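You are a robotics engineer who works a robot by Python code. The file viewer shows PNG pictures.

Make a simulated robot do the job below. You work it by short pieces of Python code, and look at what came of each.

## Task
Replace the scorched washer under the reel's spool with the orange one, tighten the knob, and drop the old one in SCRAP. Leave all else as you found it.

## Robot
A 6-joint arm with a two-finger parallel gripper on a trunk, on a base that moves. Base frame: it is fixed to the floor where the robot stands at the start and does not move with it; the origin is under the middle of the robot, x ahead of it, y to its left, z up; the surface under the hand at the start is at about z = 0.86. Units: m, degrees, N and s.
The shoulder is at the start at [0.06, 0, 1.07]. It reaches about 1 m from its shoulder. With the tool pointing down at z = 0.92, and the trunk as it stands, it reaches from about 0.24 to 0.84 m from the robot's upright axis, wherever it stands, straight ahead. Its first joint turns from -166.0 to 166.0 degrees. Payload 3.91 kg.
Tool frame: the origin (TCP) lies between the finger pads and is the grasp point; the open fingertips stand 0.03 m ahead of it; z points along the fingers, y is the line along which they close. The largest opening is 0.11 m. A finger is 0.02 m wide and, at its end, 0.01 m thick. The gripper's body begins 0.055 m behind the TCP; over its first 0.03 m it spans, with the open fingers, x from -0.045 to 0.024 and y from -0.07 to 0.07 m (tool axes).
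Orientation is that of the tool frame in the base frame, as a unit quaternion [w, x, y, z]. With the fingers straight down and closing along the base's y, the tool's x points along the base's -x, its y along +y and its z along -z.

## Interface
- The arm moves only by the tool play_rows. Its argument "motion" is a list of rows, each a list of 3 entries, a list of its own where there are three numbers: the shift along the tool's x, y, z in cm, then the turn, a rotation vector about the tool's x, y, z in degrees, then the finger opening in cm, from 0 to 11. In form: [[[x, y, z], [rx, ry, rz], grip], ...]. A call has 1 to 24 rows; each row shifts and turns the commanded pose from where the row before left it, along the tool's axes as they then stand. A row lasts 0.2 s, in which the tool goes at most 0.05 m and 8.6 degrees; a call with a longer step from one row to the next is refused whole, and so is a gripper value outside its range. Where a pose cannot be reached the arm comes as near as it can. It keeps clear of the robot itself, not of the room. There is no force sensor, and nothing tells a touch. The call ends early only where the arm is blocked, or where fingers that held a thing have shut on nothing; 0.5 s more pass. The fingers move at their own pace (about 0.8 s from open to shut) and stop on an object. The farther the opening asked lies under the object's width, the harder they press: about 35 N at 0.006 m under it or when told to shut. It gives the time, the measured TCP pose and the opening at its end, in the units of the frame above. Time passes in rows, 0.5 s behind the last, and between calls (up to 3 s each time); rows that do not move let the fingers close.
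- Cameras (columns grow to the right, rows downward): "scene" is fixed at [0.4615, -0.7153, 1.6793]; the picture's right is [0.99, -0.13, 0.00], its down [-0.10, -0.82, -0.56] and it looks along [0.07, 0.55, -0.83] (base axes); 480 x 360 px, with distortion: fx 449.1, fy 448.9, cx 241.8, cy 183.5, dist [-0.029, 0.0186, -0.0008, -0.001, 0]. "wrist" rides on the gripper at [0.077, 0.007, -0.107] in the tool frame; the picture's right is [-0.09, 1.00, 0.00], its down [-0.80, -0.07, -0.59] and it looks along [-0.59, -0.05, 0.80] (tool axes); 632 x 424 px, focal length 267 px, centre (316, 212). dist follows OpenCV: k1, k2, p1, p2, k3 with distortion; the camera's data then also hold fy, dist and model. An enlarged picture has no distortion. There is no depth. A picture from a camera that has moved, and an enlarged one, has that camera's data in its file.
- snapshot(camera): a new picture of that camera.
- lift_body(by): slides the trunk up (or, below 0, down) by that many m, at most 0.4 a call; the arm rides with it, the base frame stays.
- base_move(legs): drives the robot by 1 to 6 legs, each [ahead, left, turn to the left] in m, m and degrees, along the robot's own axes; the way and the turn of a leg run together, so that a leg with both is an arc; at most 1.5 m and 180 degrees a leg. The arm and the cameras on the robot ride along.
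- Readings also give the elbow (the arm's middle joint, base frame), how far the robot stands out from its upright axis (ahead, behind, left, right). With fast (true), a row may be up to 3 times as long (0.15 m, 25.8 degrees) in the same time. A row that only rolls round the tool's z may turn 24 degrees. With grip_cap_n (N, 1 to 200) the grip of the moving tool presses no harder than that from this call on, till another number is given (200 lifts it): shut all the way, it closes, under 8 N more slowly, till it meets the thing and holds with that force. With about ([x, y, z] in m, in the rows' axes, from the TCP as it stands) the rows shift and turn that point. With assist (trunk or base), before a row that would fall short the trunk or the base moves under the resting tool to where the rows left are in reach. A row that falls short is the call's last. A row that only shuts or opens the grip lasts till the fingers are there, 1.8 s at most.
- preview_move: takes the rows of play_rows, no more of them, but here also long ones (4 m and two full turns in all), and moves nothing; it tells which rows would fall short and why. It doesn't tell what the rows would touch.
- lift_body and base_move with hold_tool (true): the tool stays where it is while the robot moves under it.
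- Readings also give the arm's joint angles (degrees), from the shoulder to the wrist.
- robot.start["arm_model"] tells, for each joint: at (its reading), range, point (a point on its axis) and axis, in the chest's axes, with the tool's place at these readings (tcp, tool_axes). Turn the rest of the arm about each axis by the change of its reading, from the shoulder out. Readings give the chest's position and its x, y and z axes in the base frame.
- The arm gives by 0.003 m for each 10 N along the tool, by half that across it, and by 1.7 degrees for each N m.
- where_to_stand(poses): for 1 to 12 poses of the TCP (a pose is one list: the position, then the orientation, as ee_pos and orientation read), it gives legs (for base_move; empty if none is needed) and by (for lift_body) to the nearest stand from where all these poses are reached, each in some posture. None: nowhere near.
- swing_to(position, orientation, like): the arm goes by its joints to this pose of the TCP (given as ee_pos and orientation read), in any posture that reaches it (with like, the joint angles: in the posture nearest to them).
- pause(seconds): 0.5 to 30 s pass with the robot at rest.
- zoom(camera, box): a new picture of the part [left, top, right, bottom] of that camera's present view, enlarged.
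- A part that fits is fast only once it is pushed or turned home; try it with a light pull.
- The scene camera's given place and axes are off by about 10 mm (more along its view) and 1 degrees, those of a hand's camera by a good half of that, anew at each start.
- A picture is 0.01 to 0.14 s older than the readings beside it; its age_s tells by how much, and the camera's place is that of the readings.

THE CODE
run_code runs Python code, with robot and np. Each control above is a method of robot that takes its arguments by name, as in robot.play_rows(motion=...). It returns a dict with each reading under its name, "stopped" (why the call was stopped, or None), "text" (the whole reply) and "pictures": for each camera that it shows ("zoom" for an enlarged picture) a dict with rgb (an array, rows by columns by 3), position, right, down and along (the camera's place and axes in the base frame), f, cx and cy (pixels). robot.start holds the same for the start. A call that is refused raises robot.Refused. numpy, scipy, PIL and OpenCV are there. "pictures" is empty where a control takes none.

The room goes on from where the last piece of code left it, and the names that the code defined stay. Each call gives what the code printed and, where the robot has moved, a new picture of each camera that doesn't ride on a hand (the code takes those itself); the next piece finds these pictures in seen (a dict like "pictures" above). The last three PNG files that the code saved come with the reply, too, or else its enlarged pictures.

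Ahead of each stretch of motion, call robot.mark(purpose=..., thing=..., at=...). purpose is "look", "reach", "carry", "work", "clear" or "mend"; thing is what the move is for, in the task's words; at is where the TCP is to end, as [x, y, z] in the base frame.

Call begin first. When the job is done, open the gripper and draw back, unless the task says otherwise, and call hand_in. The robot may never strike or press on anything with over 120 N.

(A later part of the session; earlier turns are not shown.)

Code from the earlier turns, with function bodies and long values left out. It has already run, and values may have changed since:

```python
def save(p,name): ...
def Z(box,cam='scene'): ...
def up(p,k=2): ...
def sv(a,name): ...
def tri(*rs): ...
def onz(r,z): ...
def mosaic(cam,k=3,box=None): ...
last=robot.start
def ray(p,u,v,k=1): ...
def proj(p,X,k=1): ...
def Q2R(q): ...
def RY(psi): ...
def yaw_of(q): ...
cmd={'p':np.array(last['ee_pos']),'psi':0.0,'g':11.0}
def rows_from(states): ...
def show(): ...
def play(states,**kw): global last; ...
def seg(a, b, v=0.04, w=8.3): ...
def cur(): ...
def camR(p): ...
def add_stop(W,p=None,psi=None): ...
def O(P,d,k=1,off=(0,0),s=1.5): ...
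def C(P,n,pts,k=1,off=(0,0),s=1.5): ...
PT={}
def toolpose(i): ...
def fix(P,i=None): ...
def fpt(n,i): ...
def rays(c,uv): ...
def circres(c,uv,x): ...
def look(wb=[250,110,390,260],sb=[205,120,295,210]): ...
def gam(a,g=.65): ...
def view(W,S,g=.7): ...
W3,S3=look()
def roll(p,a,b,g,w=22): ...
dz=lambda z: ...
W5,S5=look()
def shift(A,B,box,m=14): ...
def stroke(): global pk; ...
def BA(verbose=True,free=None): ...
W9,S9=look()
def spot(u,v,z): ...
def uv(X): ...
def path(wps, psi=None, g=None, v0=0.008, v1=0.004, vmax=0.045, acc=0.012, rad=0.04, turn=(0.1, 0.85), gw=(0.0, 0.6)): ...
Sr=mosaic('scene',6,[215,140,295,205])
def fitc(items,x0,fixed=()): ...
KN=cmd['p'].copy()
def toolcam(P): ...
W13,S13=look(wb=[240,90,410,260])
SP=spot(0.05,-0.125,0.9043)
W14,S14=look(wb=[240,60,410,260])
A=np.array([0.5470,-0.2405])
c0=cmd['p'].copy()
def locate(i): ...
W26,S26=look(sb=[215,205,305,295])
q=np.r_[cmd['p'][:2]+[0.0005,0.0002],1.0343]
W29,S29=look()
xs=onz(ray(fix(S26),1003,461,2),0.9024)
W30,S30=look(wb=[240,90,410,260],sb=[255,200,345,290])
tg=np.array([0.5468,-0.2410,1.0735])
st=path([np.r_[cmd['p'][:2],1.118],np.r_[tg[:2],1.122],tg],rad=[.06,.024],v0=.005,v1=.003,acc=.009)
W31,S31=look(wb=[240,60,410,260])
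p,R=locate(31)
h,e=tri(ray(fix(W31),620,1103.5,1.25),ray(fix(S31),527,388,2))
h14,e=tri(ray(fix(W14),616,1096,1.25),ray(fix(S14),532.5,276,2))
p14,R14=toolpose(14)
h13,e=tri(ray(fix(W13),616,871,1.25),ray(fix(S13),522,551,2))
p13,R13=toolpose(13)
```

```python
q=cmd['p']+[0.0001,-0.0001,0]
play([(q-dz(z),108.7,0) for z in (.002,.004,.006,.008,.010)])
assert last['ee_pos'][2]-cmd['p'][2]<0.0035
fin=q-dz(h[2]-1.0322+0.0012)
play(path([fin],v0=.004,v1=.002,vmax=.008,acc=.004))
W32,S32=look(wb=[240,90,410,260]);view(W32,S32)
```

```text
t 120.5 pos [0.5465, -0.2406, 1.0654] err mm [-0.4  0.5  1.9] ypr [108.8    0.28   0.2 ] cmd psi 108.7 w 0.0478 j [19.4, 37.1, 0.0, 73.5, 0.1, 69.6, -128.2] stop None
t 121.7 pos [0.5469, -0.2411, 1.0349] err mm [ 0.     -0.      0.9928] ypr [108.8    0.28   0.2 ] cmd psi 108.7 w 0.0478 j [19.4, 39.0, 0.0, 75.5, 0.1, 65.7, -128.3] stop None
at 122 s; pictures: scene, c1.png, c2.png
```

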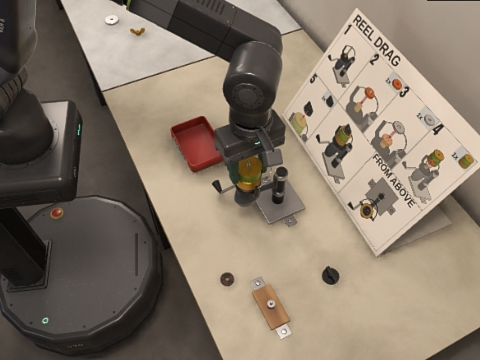

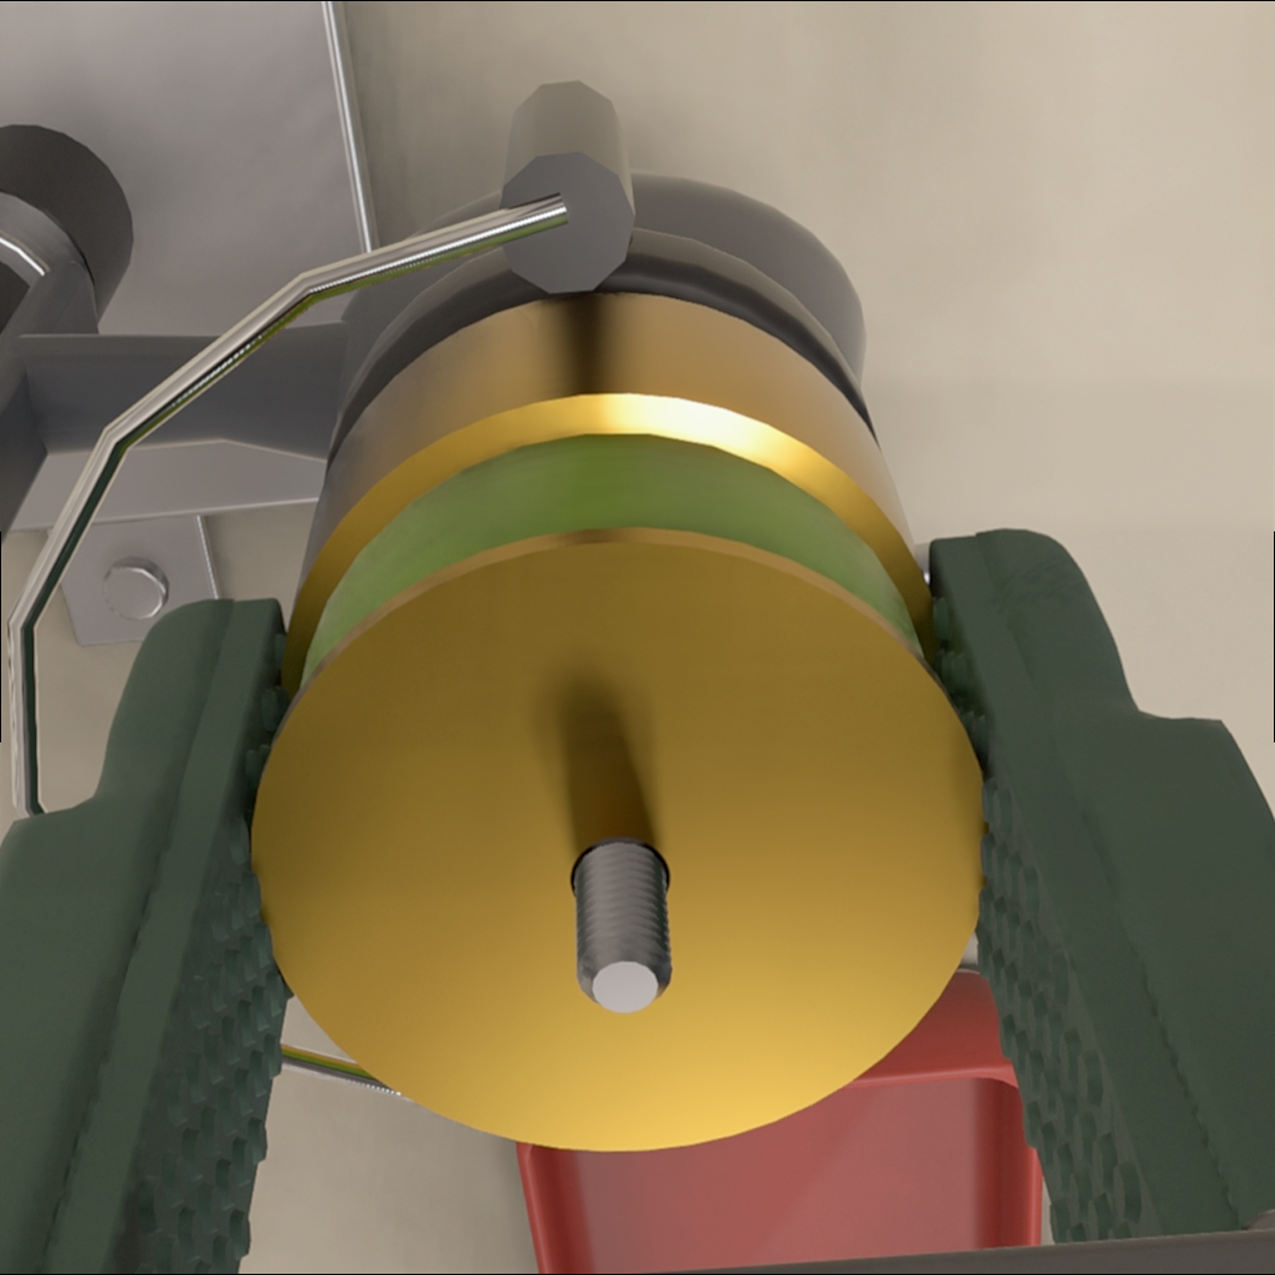

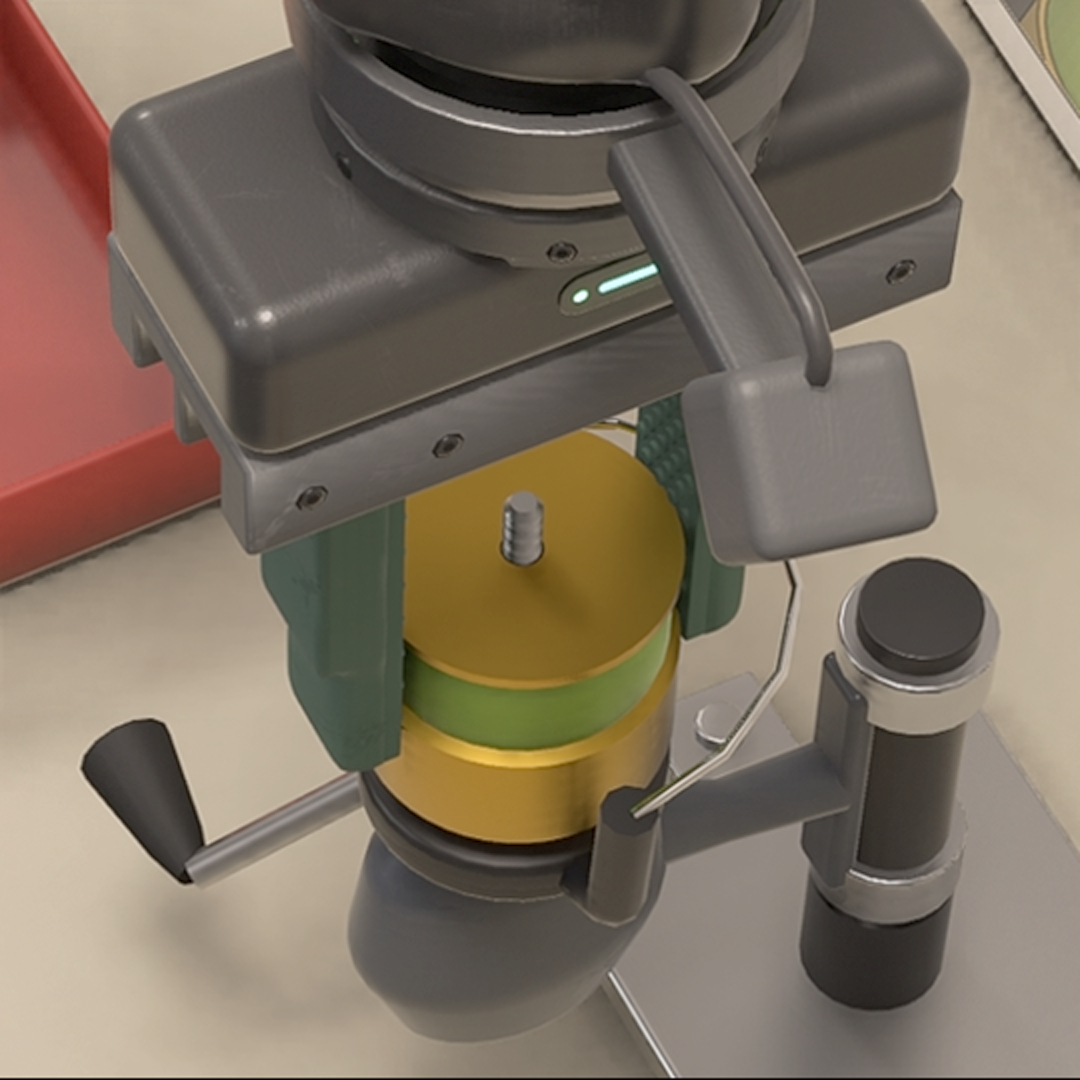

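```python
q=cmd['p']-dz(.001)
play([(q,108.7,0)])
robot.mark(purpose='clear',thing='spool',at=[*A,1.09])
play([(q,108.7,5.4)])
x,e=fitc([(S30,[(808,908),(1016,918),(925,816),(915,1008)],2)],[*KN[:2],.8648,.0168],(2,));print(x,e,KN)
robot.mark(purpose='reach',thing='knob',at=list(KN))
tg=np.r_[x[:2],0.8958]
assert np.linalg.norm(tg-KN)<.004 and last['width']>.052
st=[(q+dz(z),108.7,5.4) for z in (.005,.014,.026,.040)]
cmd['p']=st[-1][0]
st+=path([np.r_[q[:2],1.115],np.r_[tg[:2],1.06],tg],g=2.8,gw=(.3,.7),rad=[.03,.09],v0=.016,v1=.003);cmd['p']=q
print(len(st));play(st)
W33,S33=look(sb=[270,235,360,325]);view(W33,S33)
Sr4=mosaic('scene',6,[215,140,295,205]);sv(up(Sr4,2),'c3.png')
print(shift(Sr,Sr4,(150,205,250,290)))
```

```text
t 122.1 pos [0.5465, -0.2401, 1.0341] err mm [-0.4     1.      1.1928] ypr [108.8    0.28   0.2 ] cmd psi 108.7 w 0.0478 j [19.5, 39.1, 0.0, 75.5, 0.1, 65.6, -128.3] stop None
t 123.0 pos [0.5473, -0.2428, 1.0328] err mm [ 0.4    -1.7    -0.1072] ypr [108.8    0.28   0.2 ] cmd psi 108.7 w 0.0534 j [19.5, 39.2, 0.0, 75.5, 0.1, 65.6, -128.4] stop None
[ 0.6905 -0.4012  0.8648  0.0168] 0.08 [ 0.6914 -0.4029  0.896 ]
17
t 126.9 pos [0.689, -0.4026, 0.8976] err mm [-1.549  -1.3861  1.8   ] ypr [108.8   -0.03  -0.16] cmd psi 108.7 w 0.0274 j [27.5, 74.8, 0.0, 27.8, -0.1, 77.3, -136.2] stop None
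(array([-0.75,  0.5 ]), 0.985)
at 127 s; pictures: scene, c1.png, c2.png, c3.png
```

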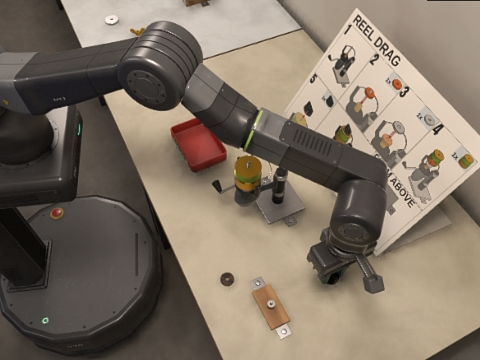

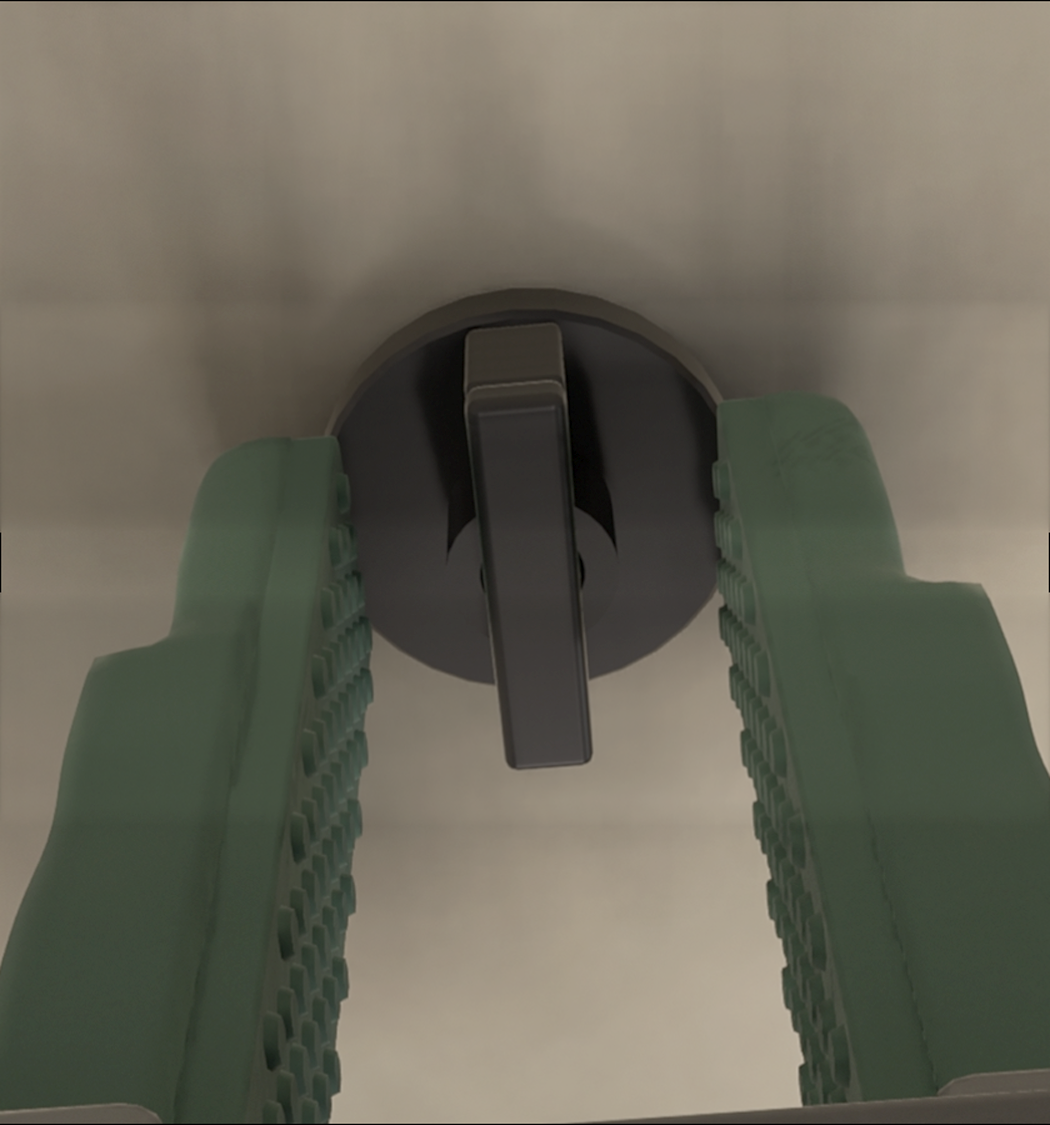

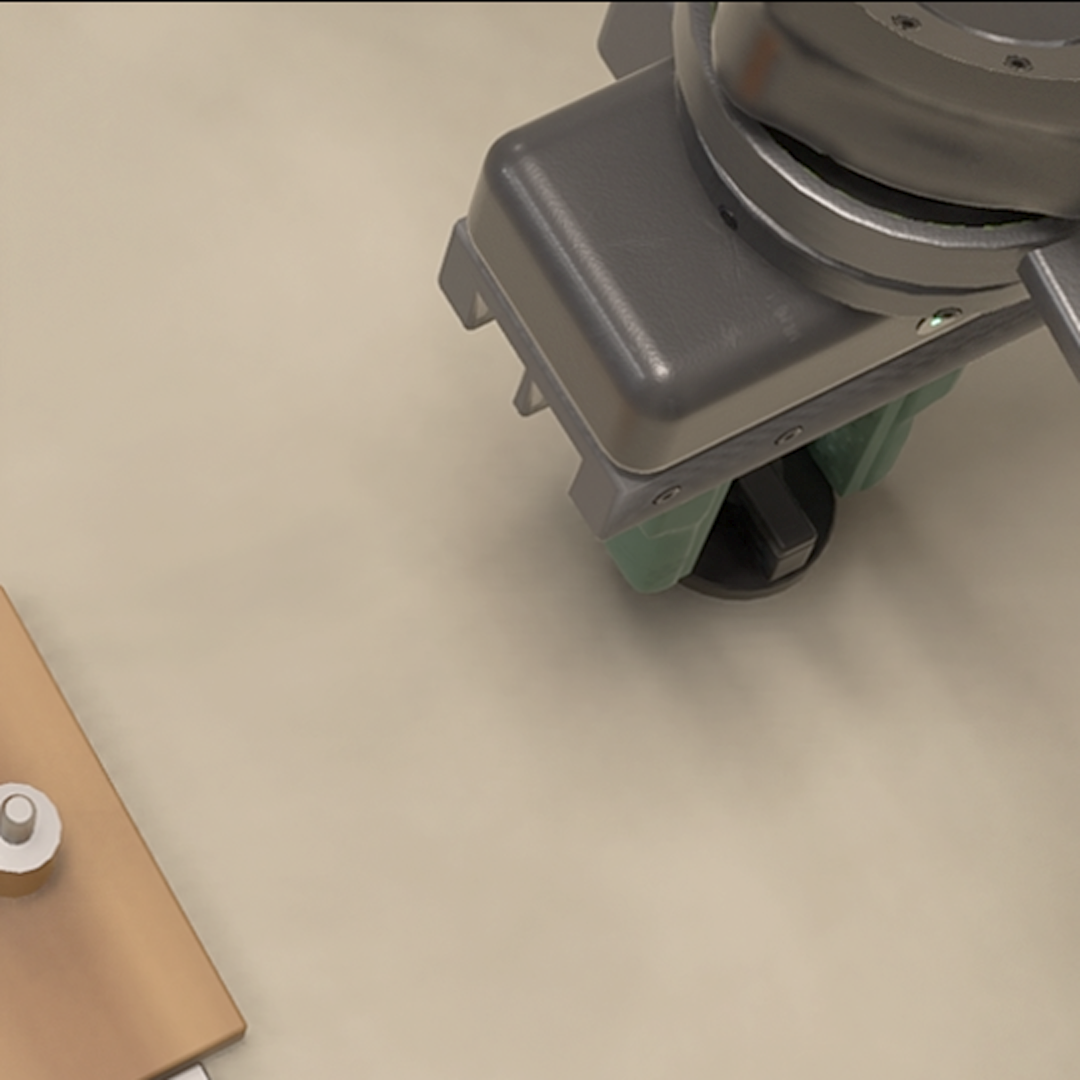

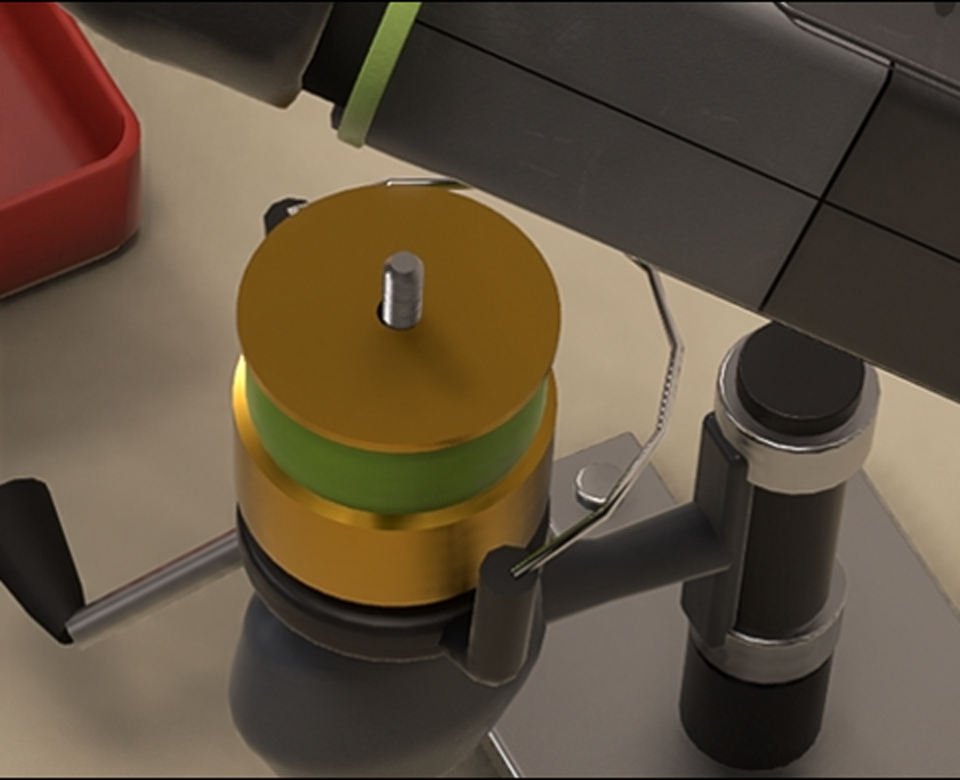

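```python
q=cmd['p']+RY(108.7).apply([0,-0.0004,0])
play([(q,108.7,2.2),(q,108.7,0)])
assert 0.010<last['width']<0.014
robot.mark(purpose='carry',thing='knob',at=[*A,1.073])
tg=np.array([0.5468,-0.2406,1.0835])
st=path([np.r_[q[:2],1.08],np.r_[tg[:2],1.122],tg],psi=144.7,rad=[.09,.026],v0=.005,v1=.003,acc=.009)
print(len(st));play(st)
W34,S34=look();view(W34,S34)
```

```text
t 128.0 pos [0.6894, -0.4023, 0.8972] err mm [-1.5279 -1.2143  1.4   ] ypr [108.8    0.19   0.13] cmd psi 108.7 w 0.0118 j [27.5, 74.9, 0.0, 27.5, -0.1, 77.5, -136.2] stop None
15
t 131.5 pos [0.5469, -0.2403, 1.0856] err mm [0.1 0.3 2.1] ypr [144.62  -0.25   0.04] cmd psi 144.7 w 0.0118 j [19.3, 35.5, 0.0, 72.5, 0.0, 71.7, -163.9] stop None
at 131 s; pictures: scene, c1.png, c2.png
```

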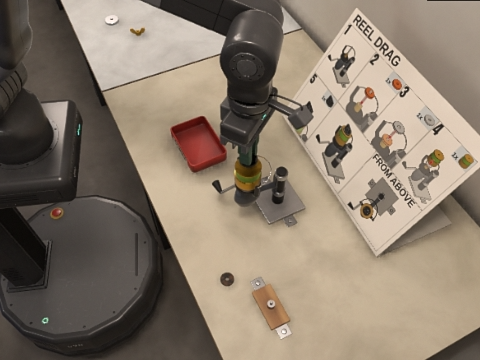

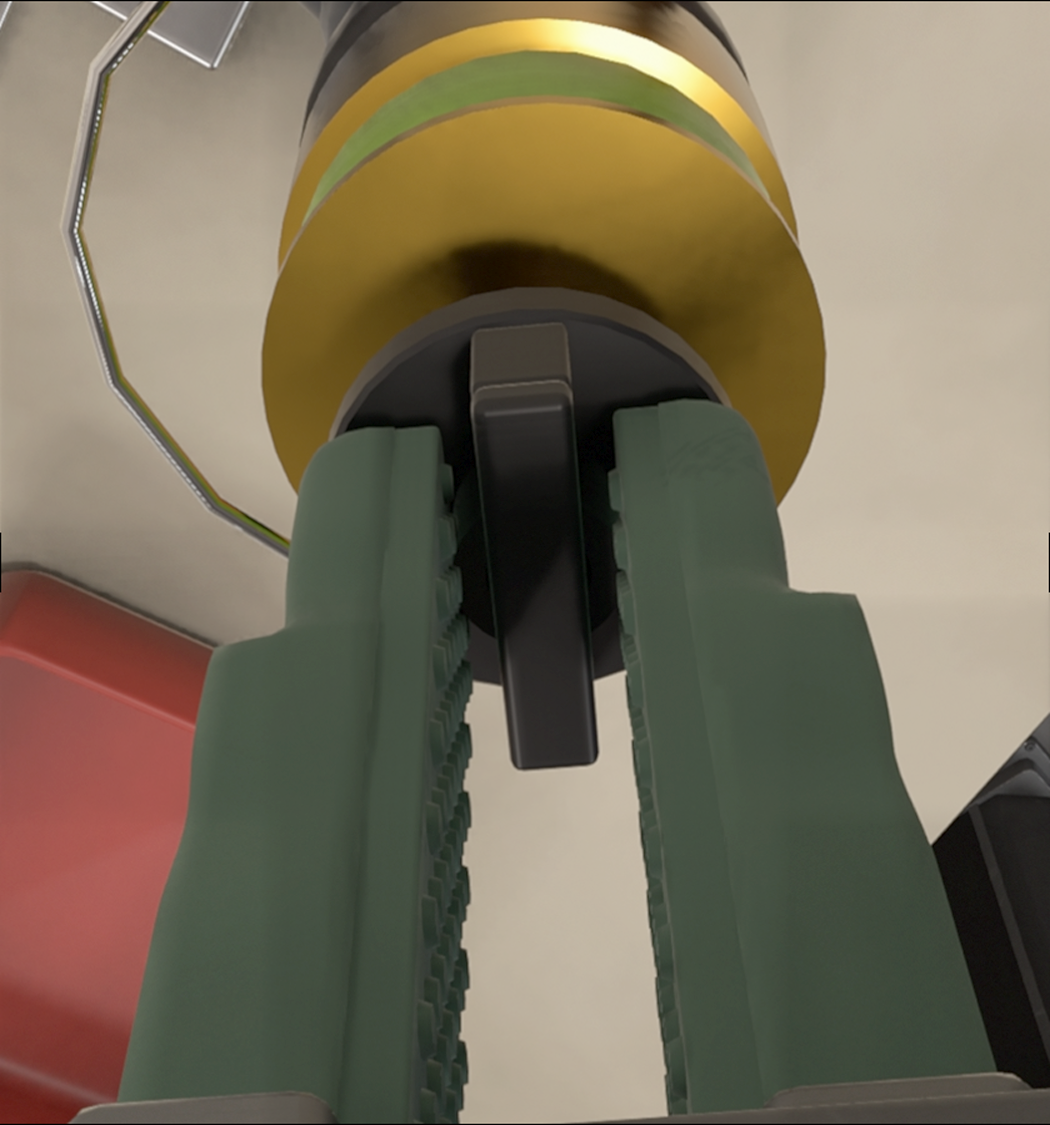

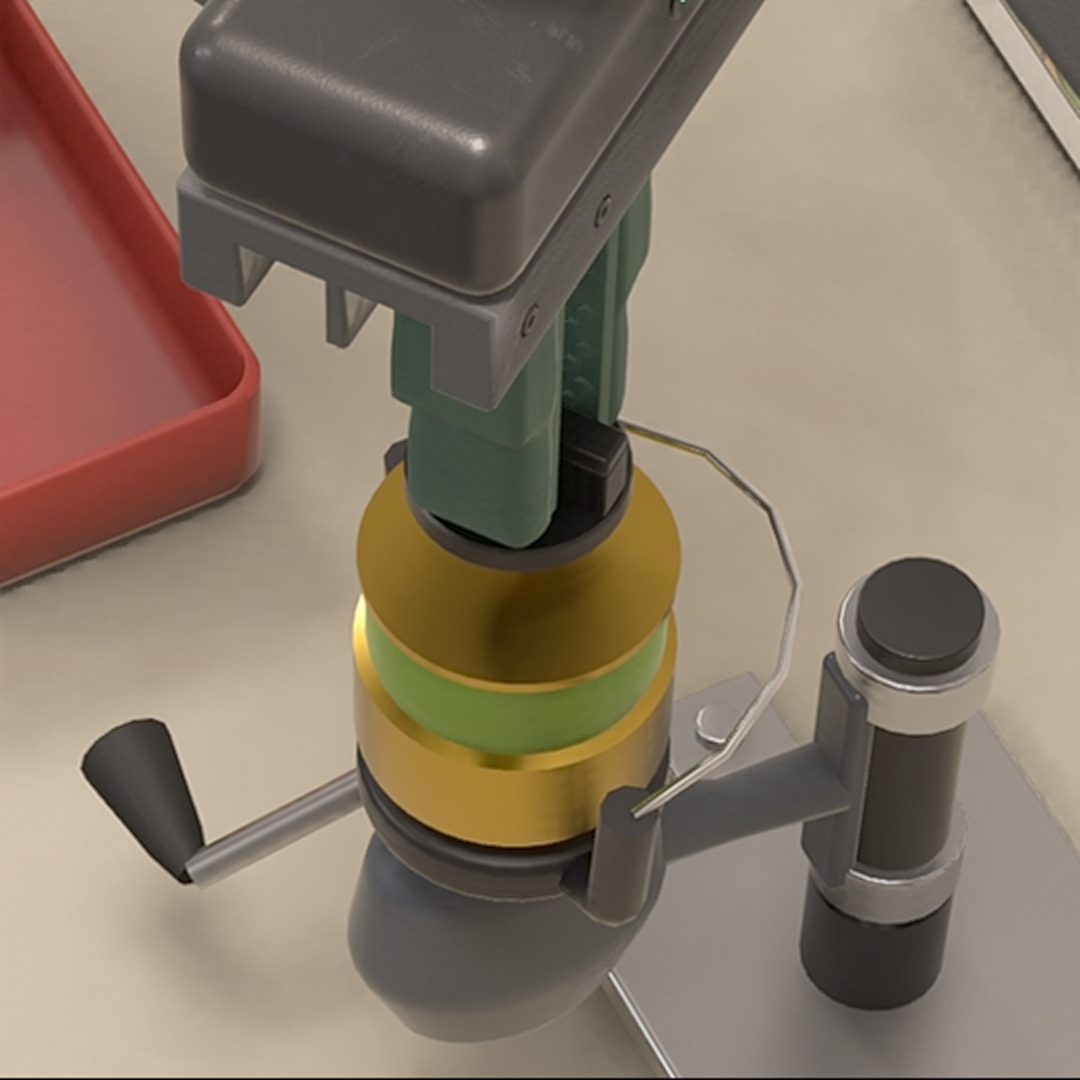

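```python
O(W34,{'b4':(97,68),'b3':(72,229),'b2':(113,383),'b1':(214,506)},k=1.25,s=2.5)
O(S34,{'T0':(530,321),'T1':(603,211)},k=2,s=1)
p,R=locate(34)
x,e=fitc([(W34,[(540,311),(490,683),(610,678),(345,423),(722,400)],1.25),(S34,[(405,470),(633,470),(520,557)],2)],[*A,1.052,.0168],(3,));print(x,e,R.inv().apply(x[:3]-p))
p5,R5=toolpose(5)
x5,e=fitc([(W5,[(540,307),(490,681),(610,675),(345,420),(722,397)],1.25),(S5,[(411,541),(634,541),(522,621)],2)],[*A,1.038,.0168],(3,));print(x5,e,R5.inv().apply(x5[:3]-p5))
print(R.inv().apply(np.r_[PT['tip'][:2],x[2]]-p))
print(shift(S5,S34,(290,240,322,295),45))
```

```text
stop 34 [ 0.5462 -0.2396  1.0857] [-0.6  1.   2.2] [ 0.02 -0.17 -0.06] max res 1.8
[ 0.546  -0.2397  1.0526  0.0168] 0.7 [-0.0002  0.0003  0.0331]
[ 0.5467 -0.241   1.0379  0.0168] 0.35 [0.0005 0.0003 0.0324]
[0.0009 0.0004 0.0331]
(array([ -1.25, -33.75]), 0.926)
at 131 s; pictures: none, as the robot has not moved
```

```python
q=cmd['p']+[0.0007,-0.0008,0]
play([(q-dz(z),144.7,0) for z in (.001,.003,.005,.008,.011,.013,.0138)])
W35,S35=look();view(W35,S35)
print(shift(S5,S35,(290,250,322,300),25))
```

```text
t 133.0 pos [0.5474, -0.2417, 1.0738] err mm [-0.1 -0.3  4.1] ypr [144.62  -0.14   0.07] cmd psi 144.7 w 0.0118 j [19.4, 36.4, 0.0, 73.0, -0.1, 70.4, -164.0] stop None
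(array([ 0.5, -6. ]), 0.992)
at 133 s; pictures: scene, c1.png, c2.png
```

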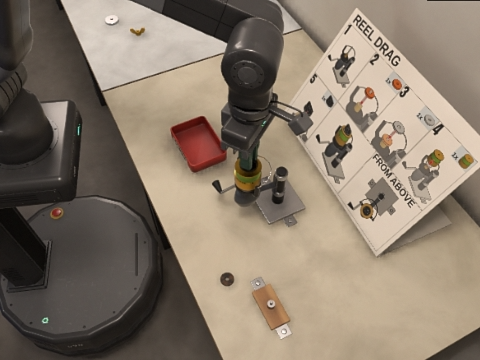

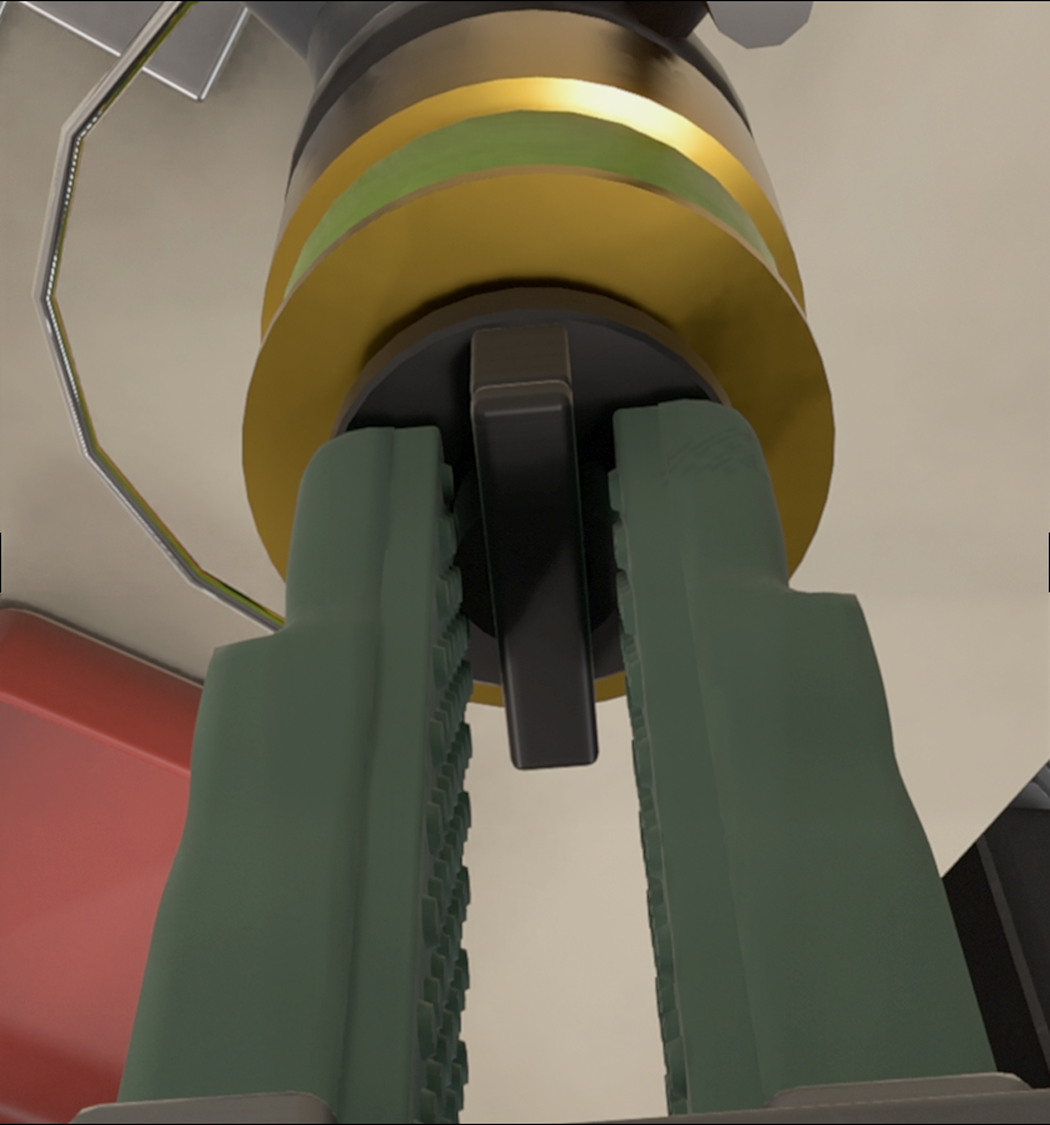

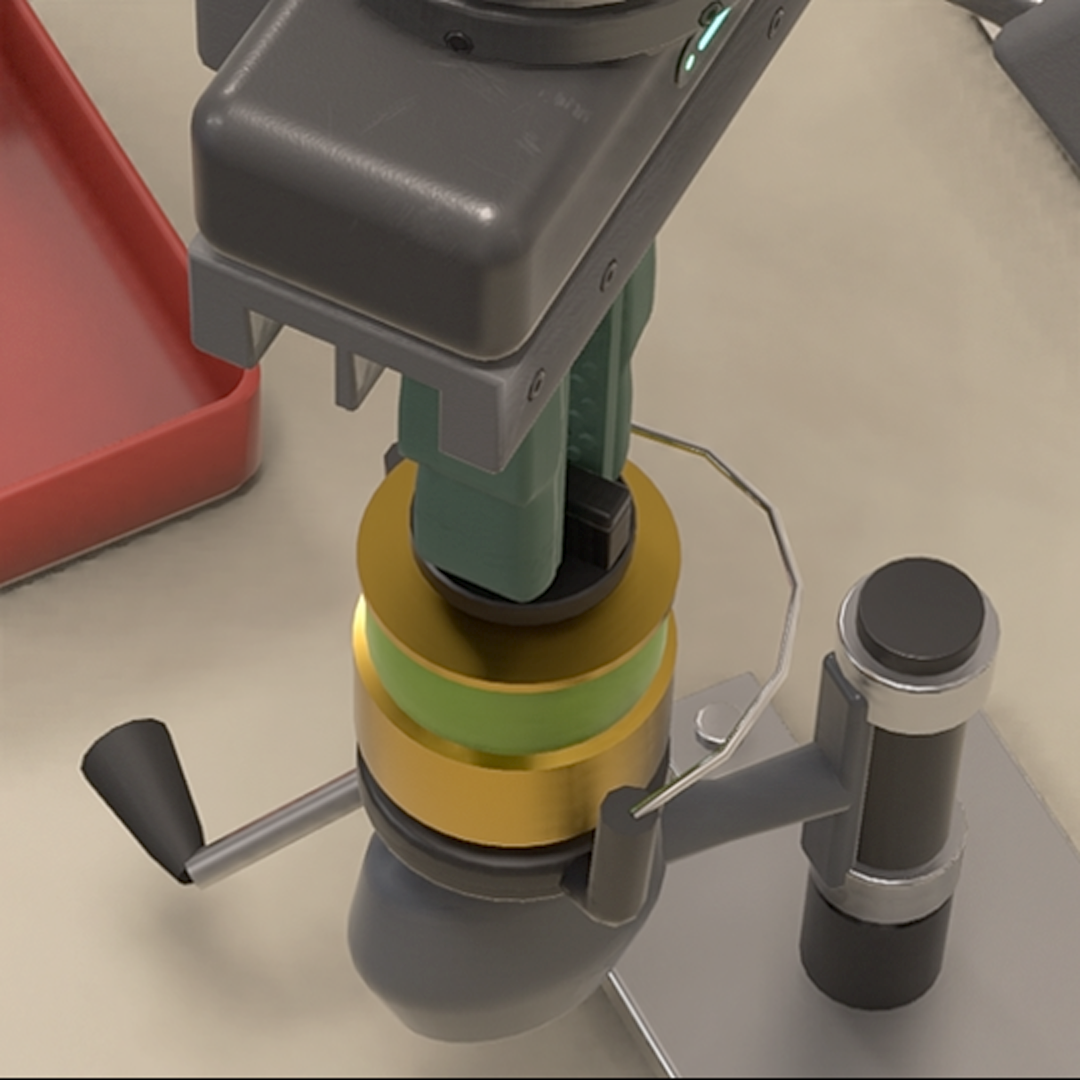

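```python
pk=np.array([0.5472,-0.2409,1.0695])
robot.mark(purpose='work',thing='knob',at=list(pk))
play([(pk,139,0)]+roll(pk,139,-180,0,22))
turned=324.7
W36,S36=look();view(W36,S36)
def edge(S):
    a=S['rgb'][300:324,250:272].astype(float).mean(1);return (a[:,0]-a[:,2]).round()
for S in (S3,S5,S9,S35,S36): print(edge(S))
```

```text
t 136.8 pos [0.5473, -0.2405, 1.0728] err mm [0.1 0.4 3.3] ypr [-179.77    0.23    0.11] cmd psi -180.0 w 0.0118 j [19.4, 36.6, 0.0, 72.9, -0.1, 70.6, 160.4] stop None
[ 3.  4.  4.  4.  4.  4.  4.  4.  4.  4.  4.  7. 11. 15. 17. 17. 17. 18.
 20. 26. 37. 45. 48. 50.]
[ 3.  3.  3.  3.  2.  2.  2.  3.  5.  7. 10. 12. 13. 13. 13. 13. 14. 16.
 20. 22. 24. 25. 26. 28.]
[ 3.  3.  3.  4.  5.  7. 10. 12. 13. 13. 13. 13. 13. 13. 13. 13. 15. 16.
 18. 20. 21. 23. 24. 24.]
[ 2.  2.  4.  6.  9. 11. 13. 13. 13. 13. 13. 12. 12. 12. 12. 13. 15. 17.
 18. 20. 21. 23. 24. 25.]
[ 1.  0.  1.  2.  4.  7. 11. 13. 14. 14. 15. 14. 14. 13. 12. 12. 13. 14.
 15. 16. 17. 18. 18. 18.]
at 137 s; pictures: scene, c1.png, c2.png
```

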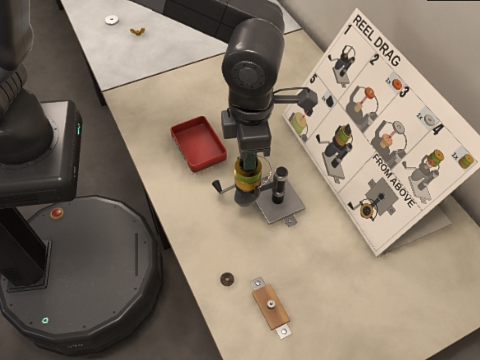

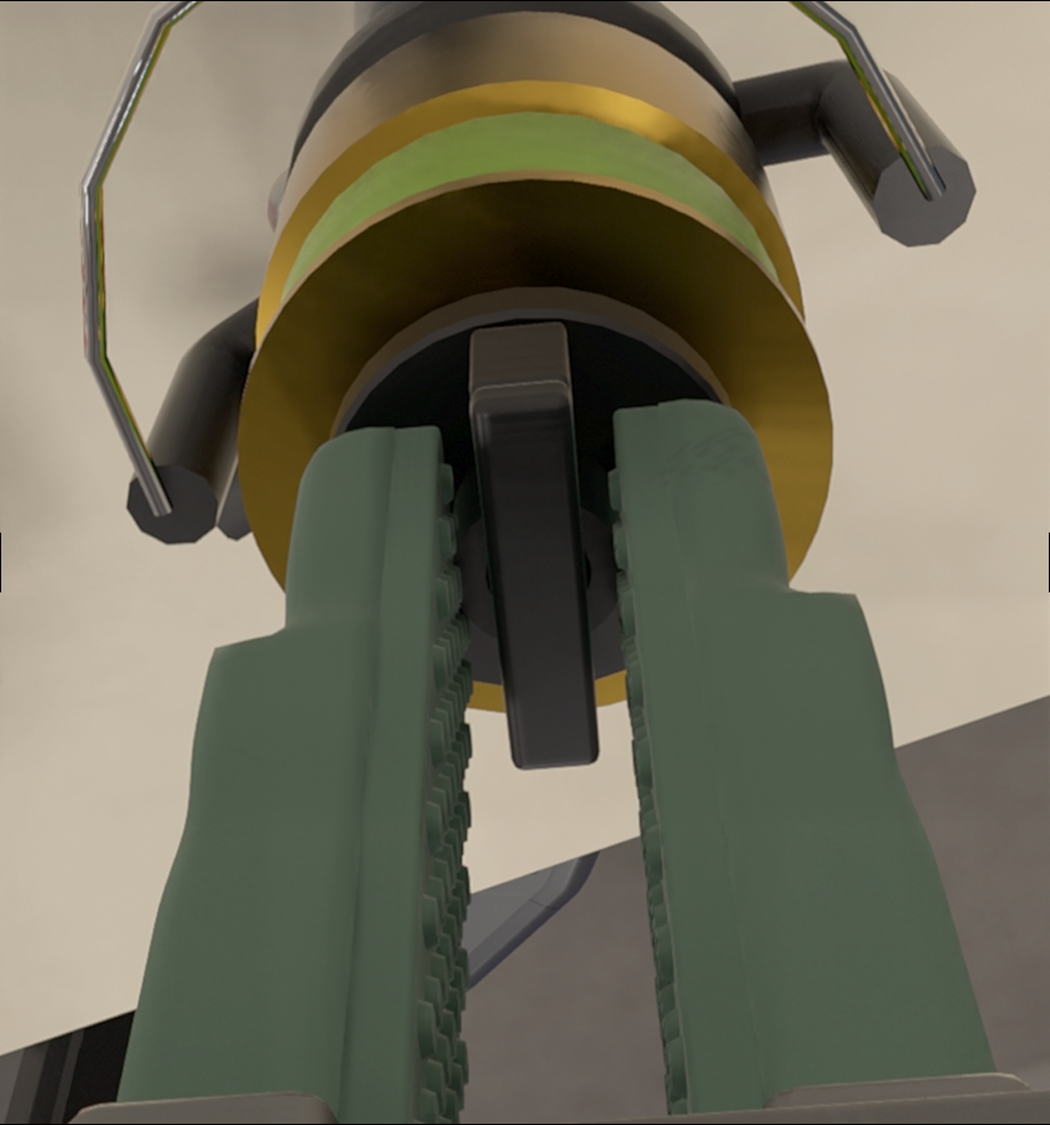

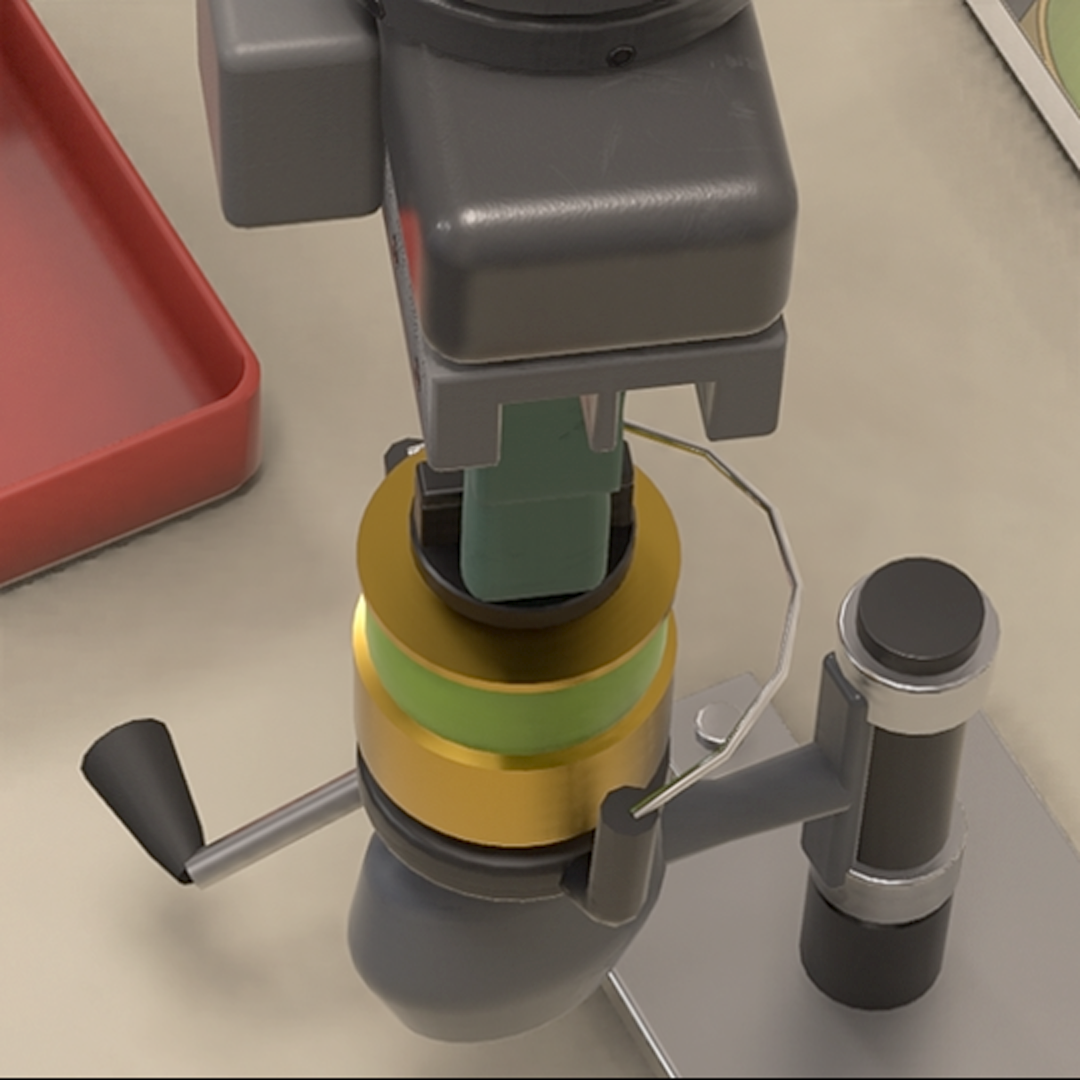

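```python
def back(pnew,a):
    s=cmd['psi']
    return [(cmd['p'],s,4.2),(pnew,s+5.7,4.2)]+roll(pnew,s+5.7,a,4.2,23)+[(pnew,a,0)]
pk=np.array([0.5471,-0.2408,1.0710])
for k in range(5):
    p2=pk-dz(.0006)
    pre=[(pk,-180,0)] if k==0 else []
    if pre: c0=cmd['p'].copy();cmd['p']=pk
    st=pre+back(pk,0)+[(p2,-5.3,0)]+roll(p2,-5.3,-180,0,22)
    if pre: cmd['p']=c0
    play(st);turned+=180;pk=pk-dz(.0005)
    Wx=mosaic('wrist',6,[250,110,390,260]);Sx=mosaic('scene',6,[205,120,295,210])
    s,qq=shift(W36,Wx,(385,265,450,345),50)
    print(turned,s,qq,edge(Sx))
    if abs(s[0])>8 or last['width']>.0125: break
view(Wx,Sx)
```

```text
t 142.9 pos [0.5467, -0.2414, 1.0732] err mm [-0.4 -0.6  2.8] ypr [179.89   0.23  -0.11] cmd psi -180.0 w 0.0118 j [19.3, 36.6, 0.0, 73.1, -0.3, 70.4, 161.0] stop None
504.7 [0.5 2. ] 0.993 [ 3.  1.  0.  1.  2.  4.  7. 10. 13. 14. 14. 14. 14. 14. 13. 13. 13. 14.
 15. 16. 17. 18. 19. 19.]
t 149.0 pos [0.5471, -0.2416, 1.0727] err mm [ 0.  -0.8  2.8] ypr [179.89   0.11   0.11] cmd psi -180.0 w 0.0118 j [19.4, 36.6, 0.0, 73.0, 0.1, 70.3, 160.7] stop None
684.7 [0.5  7.25] 0.99 [ 4.  3.  1.  0.  1.  2.  5.  7. 11. 13. 14. 14. 14. 14. 14. 14. 13. 14.
 14. 15. 17. 18. 19. 20.]
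t 155.5 pos [0.5468, -0.2403, 1.0709] err mm [-0.3  0.5  1.5] ypr [-180.      0.11   -0.11] cmd psi -180.0 w 0.0118 j [19.4, 36.6, 0.0, 73.2, -0.2, 70.3, 160.7] stop None
864.7 [1.25 1.  ] 0.99 [ 4.  5.  4.  2.  1.  1.  2.  5.  8. 11. 14. 15. 15. 15. 14. 14. 14. 14.
 14. 15. 16. 18. 19. 20.]
t 161.7 pos [0.5473, -0.2411, 1.0701] err mm [ 0.2 -0.3  1.2] ypr [-179.66    0.11   -0.23] cmd psi -180.0 w 0.0118 j [19.3, 36.6, 0.0, 73.3, -0.3, 70.1, 160.6] stop None
1044.7 [1.25 1.25] 0.985 [ 4.  4.  4.  4.  3.  1.  1.  3.  5.  7. 11. 13. 14. 15. 14. 14. 14. 14.
 15. 16. 17. 18. 19. 20.]
t 168.2 pos [0.5477, -0.2411, 1.0694] err mm [ 0.6 -0.3  1. ] ypr [179.77   0.    -0.  ] cmd psi -180.0 w 0.0118 j [19.4, 36.7, 0.0, 73.1, 0.1, 70.1, 160.7] stop None
1224.7 [1.5 7. ] 0.985 [ 4.  4.  4.  4.  2.  1.  1.  1.  2.  4.  7. 11. 13. 15. 15. 15. 15. 15.
 16. 17. 18. 19. 20. 21.]
at 168 s; pictures: scene, c1.png, c2.png
```

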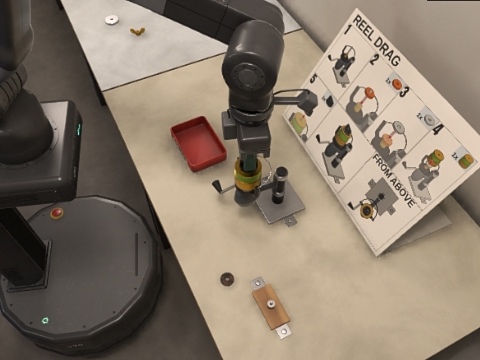

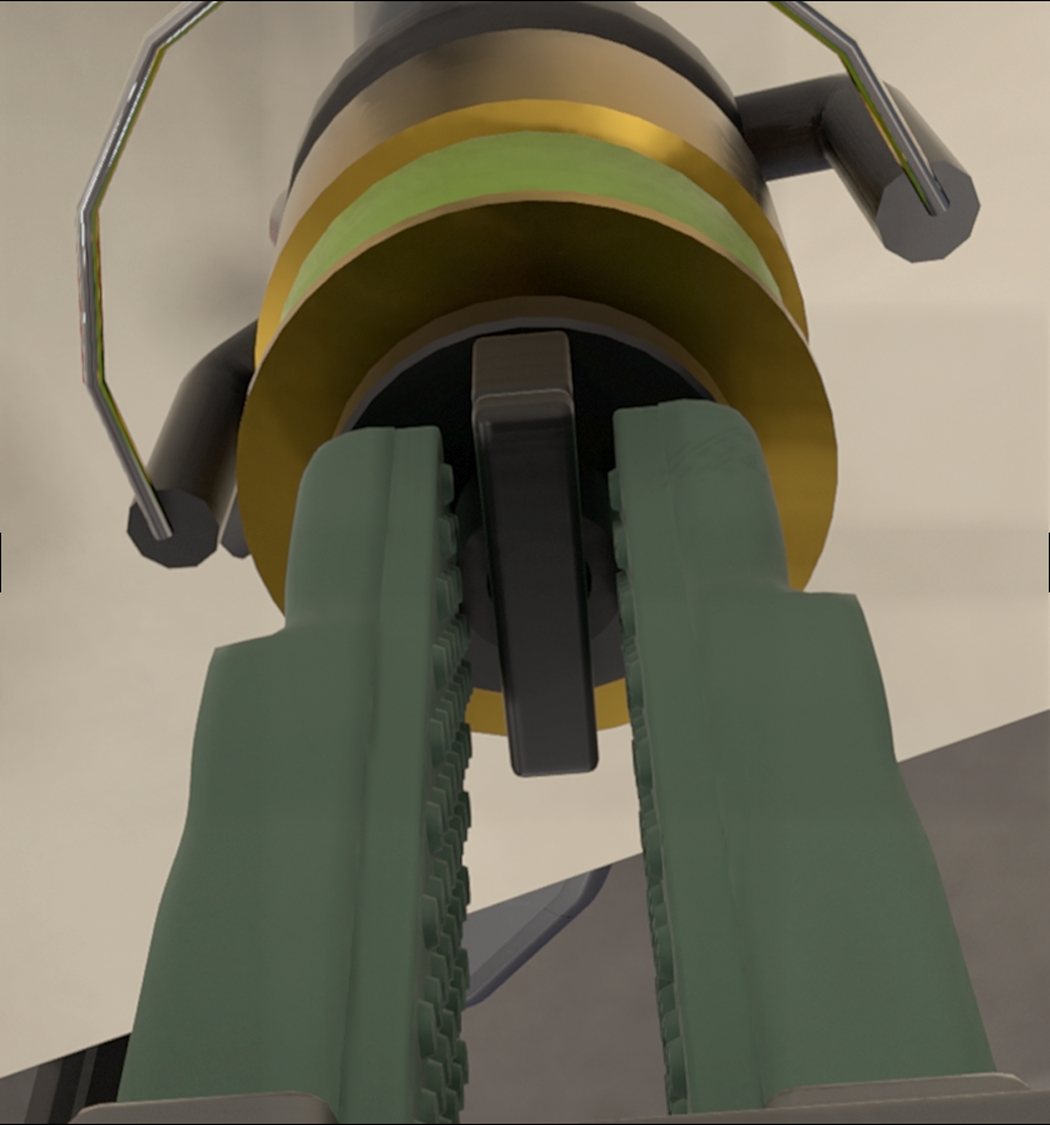

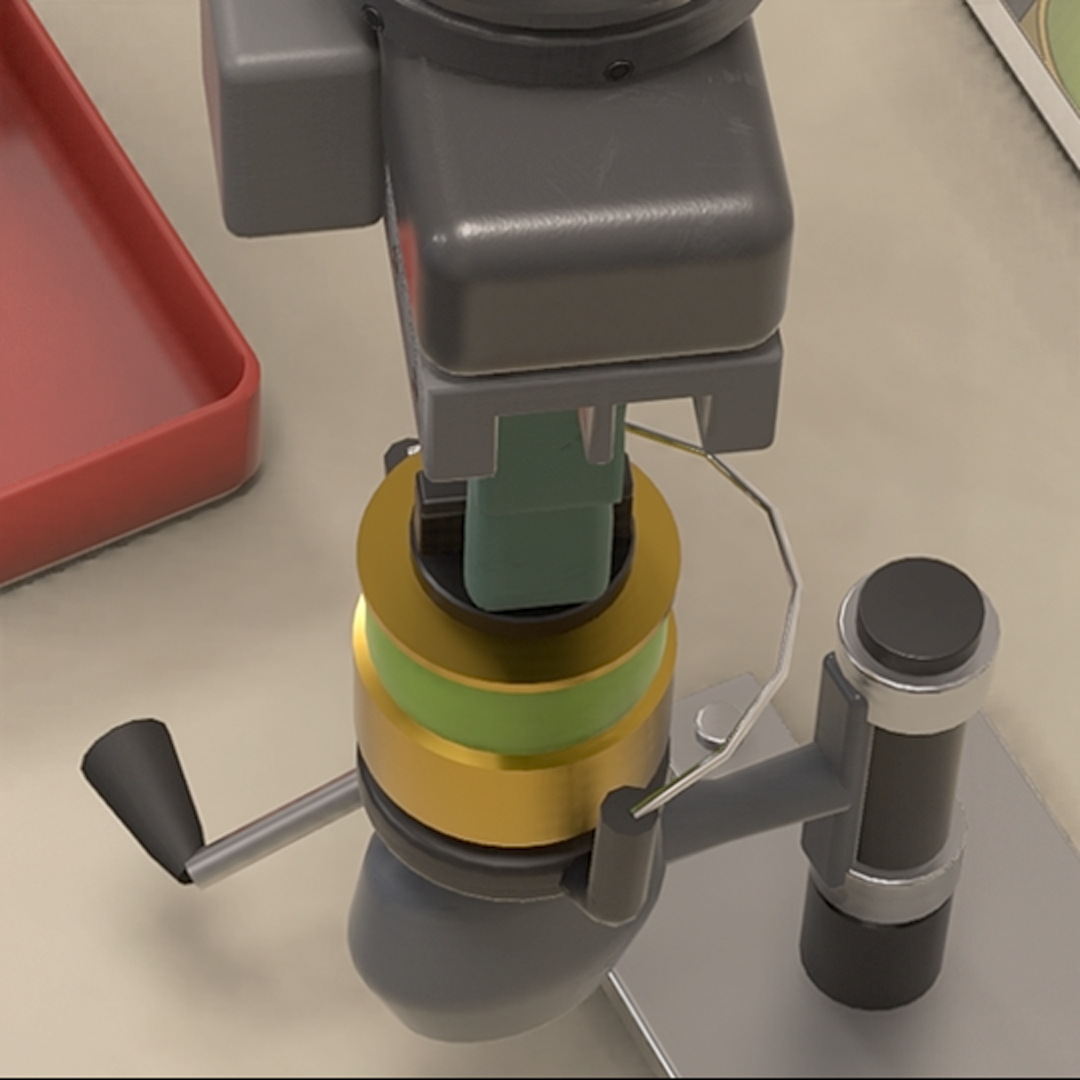

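```python
p2=pk-dz(.0005)
play(back(pk,0)+[(p2,-5.3,0)]+roll(p2,-5.3,-144,0,20));turned+=144;pk=pk-dz(.0004)
W37,S37=look();view(W37,S37)
print(turned,shift(W36,W37,(385,265,450,345),50),edge(S37))
```

```text
t 174.3 pos [0.5455, -0.2419, 1.0696] err mm [-1.6 -1.1  1.6] ypr [-144.25   -0.04   -0.11] cmd psi -144.0 w 0.0118 j [19.4, 36.6, 0.0, 73.3, -0.1, 69.9, 124.7] stop None
1368.7 (array([1. , 1.5]), 0.952) [-0.  1.  1.  1.  1.  2.  2.  2.  2.  3.  5.  9. 13. 16. 17. 17. 16. 17.
 20. 26. 34. 38. 40. 41.]
at 174 s; pictures: scene, c1.png, c2.png
```

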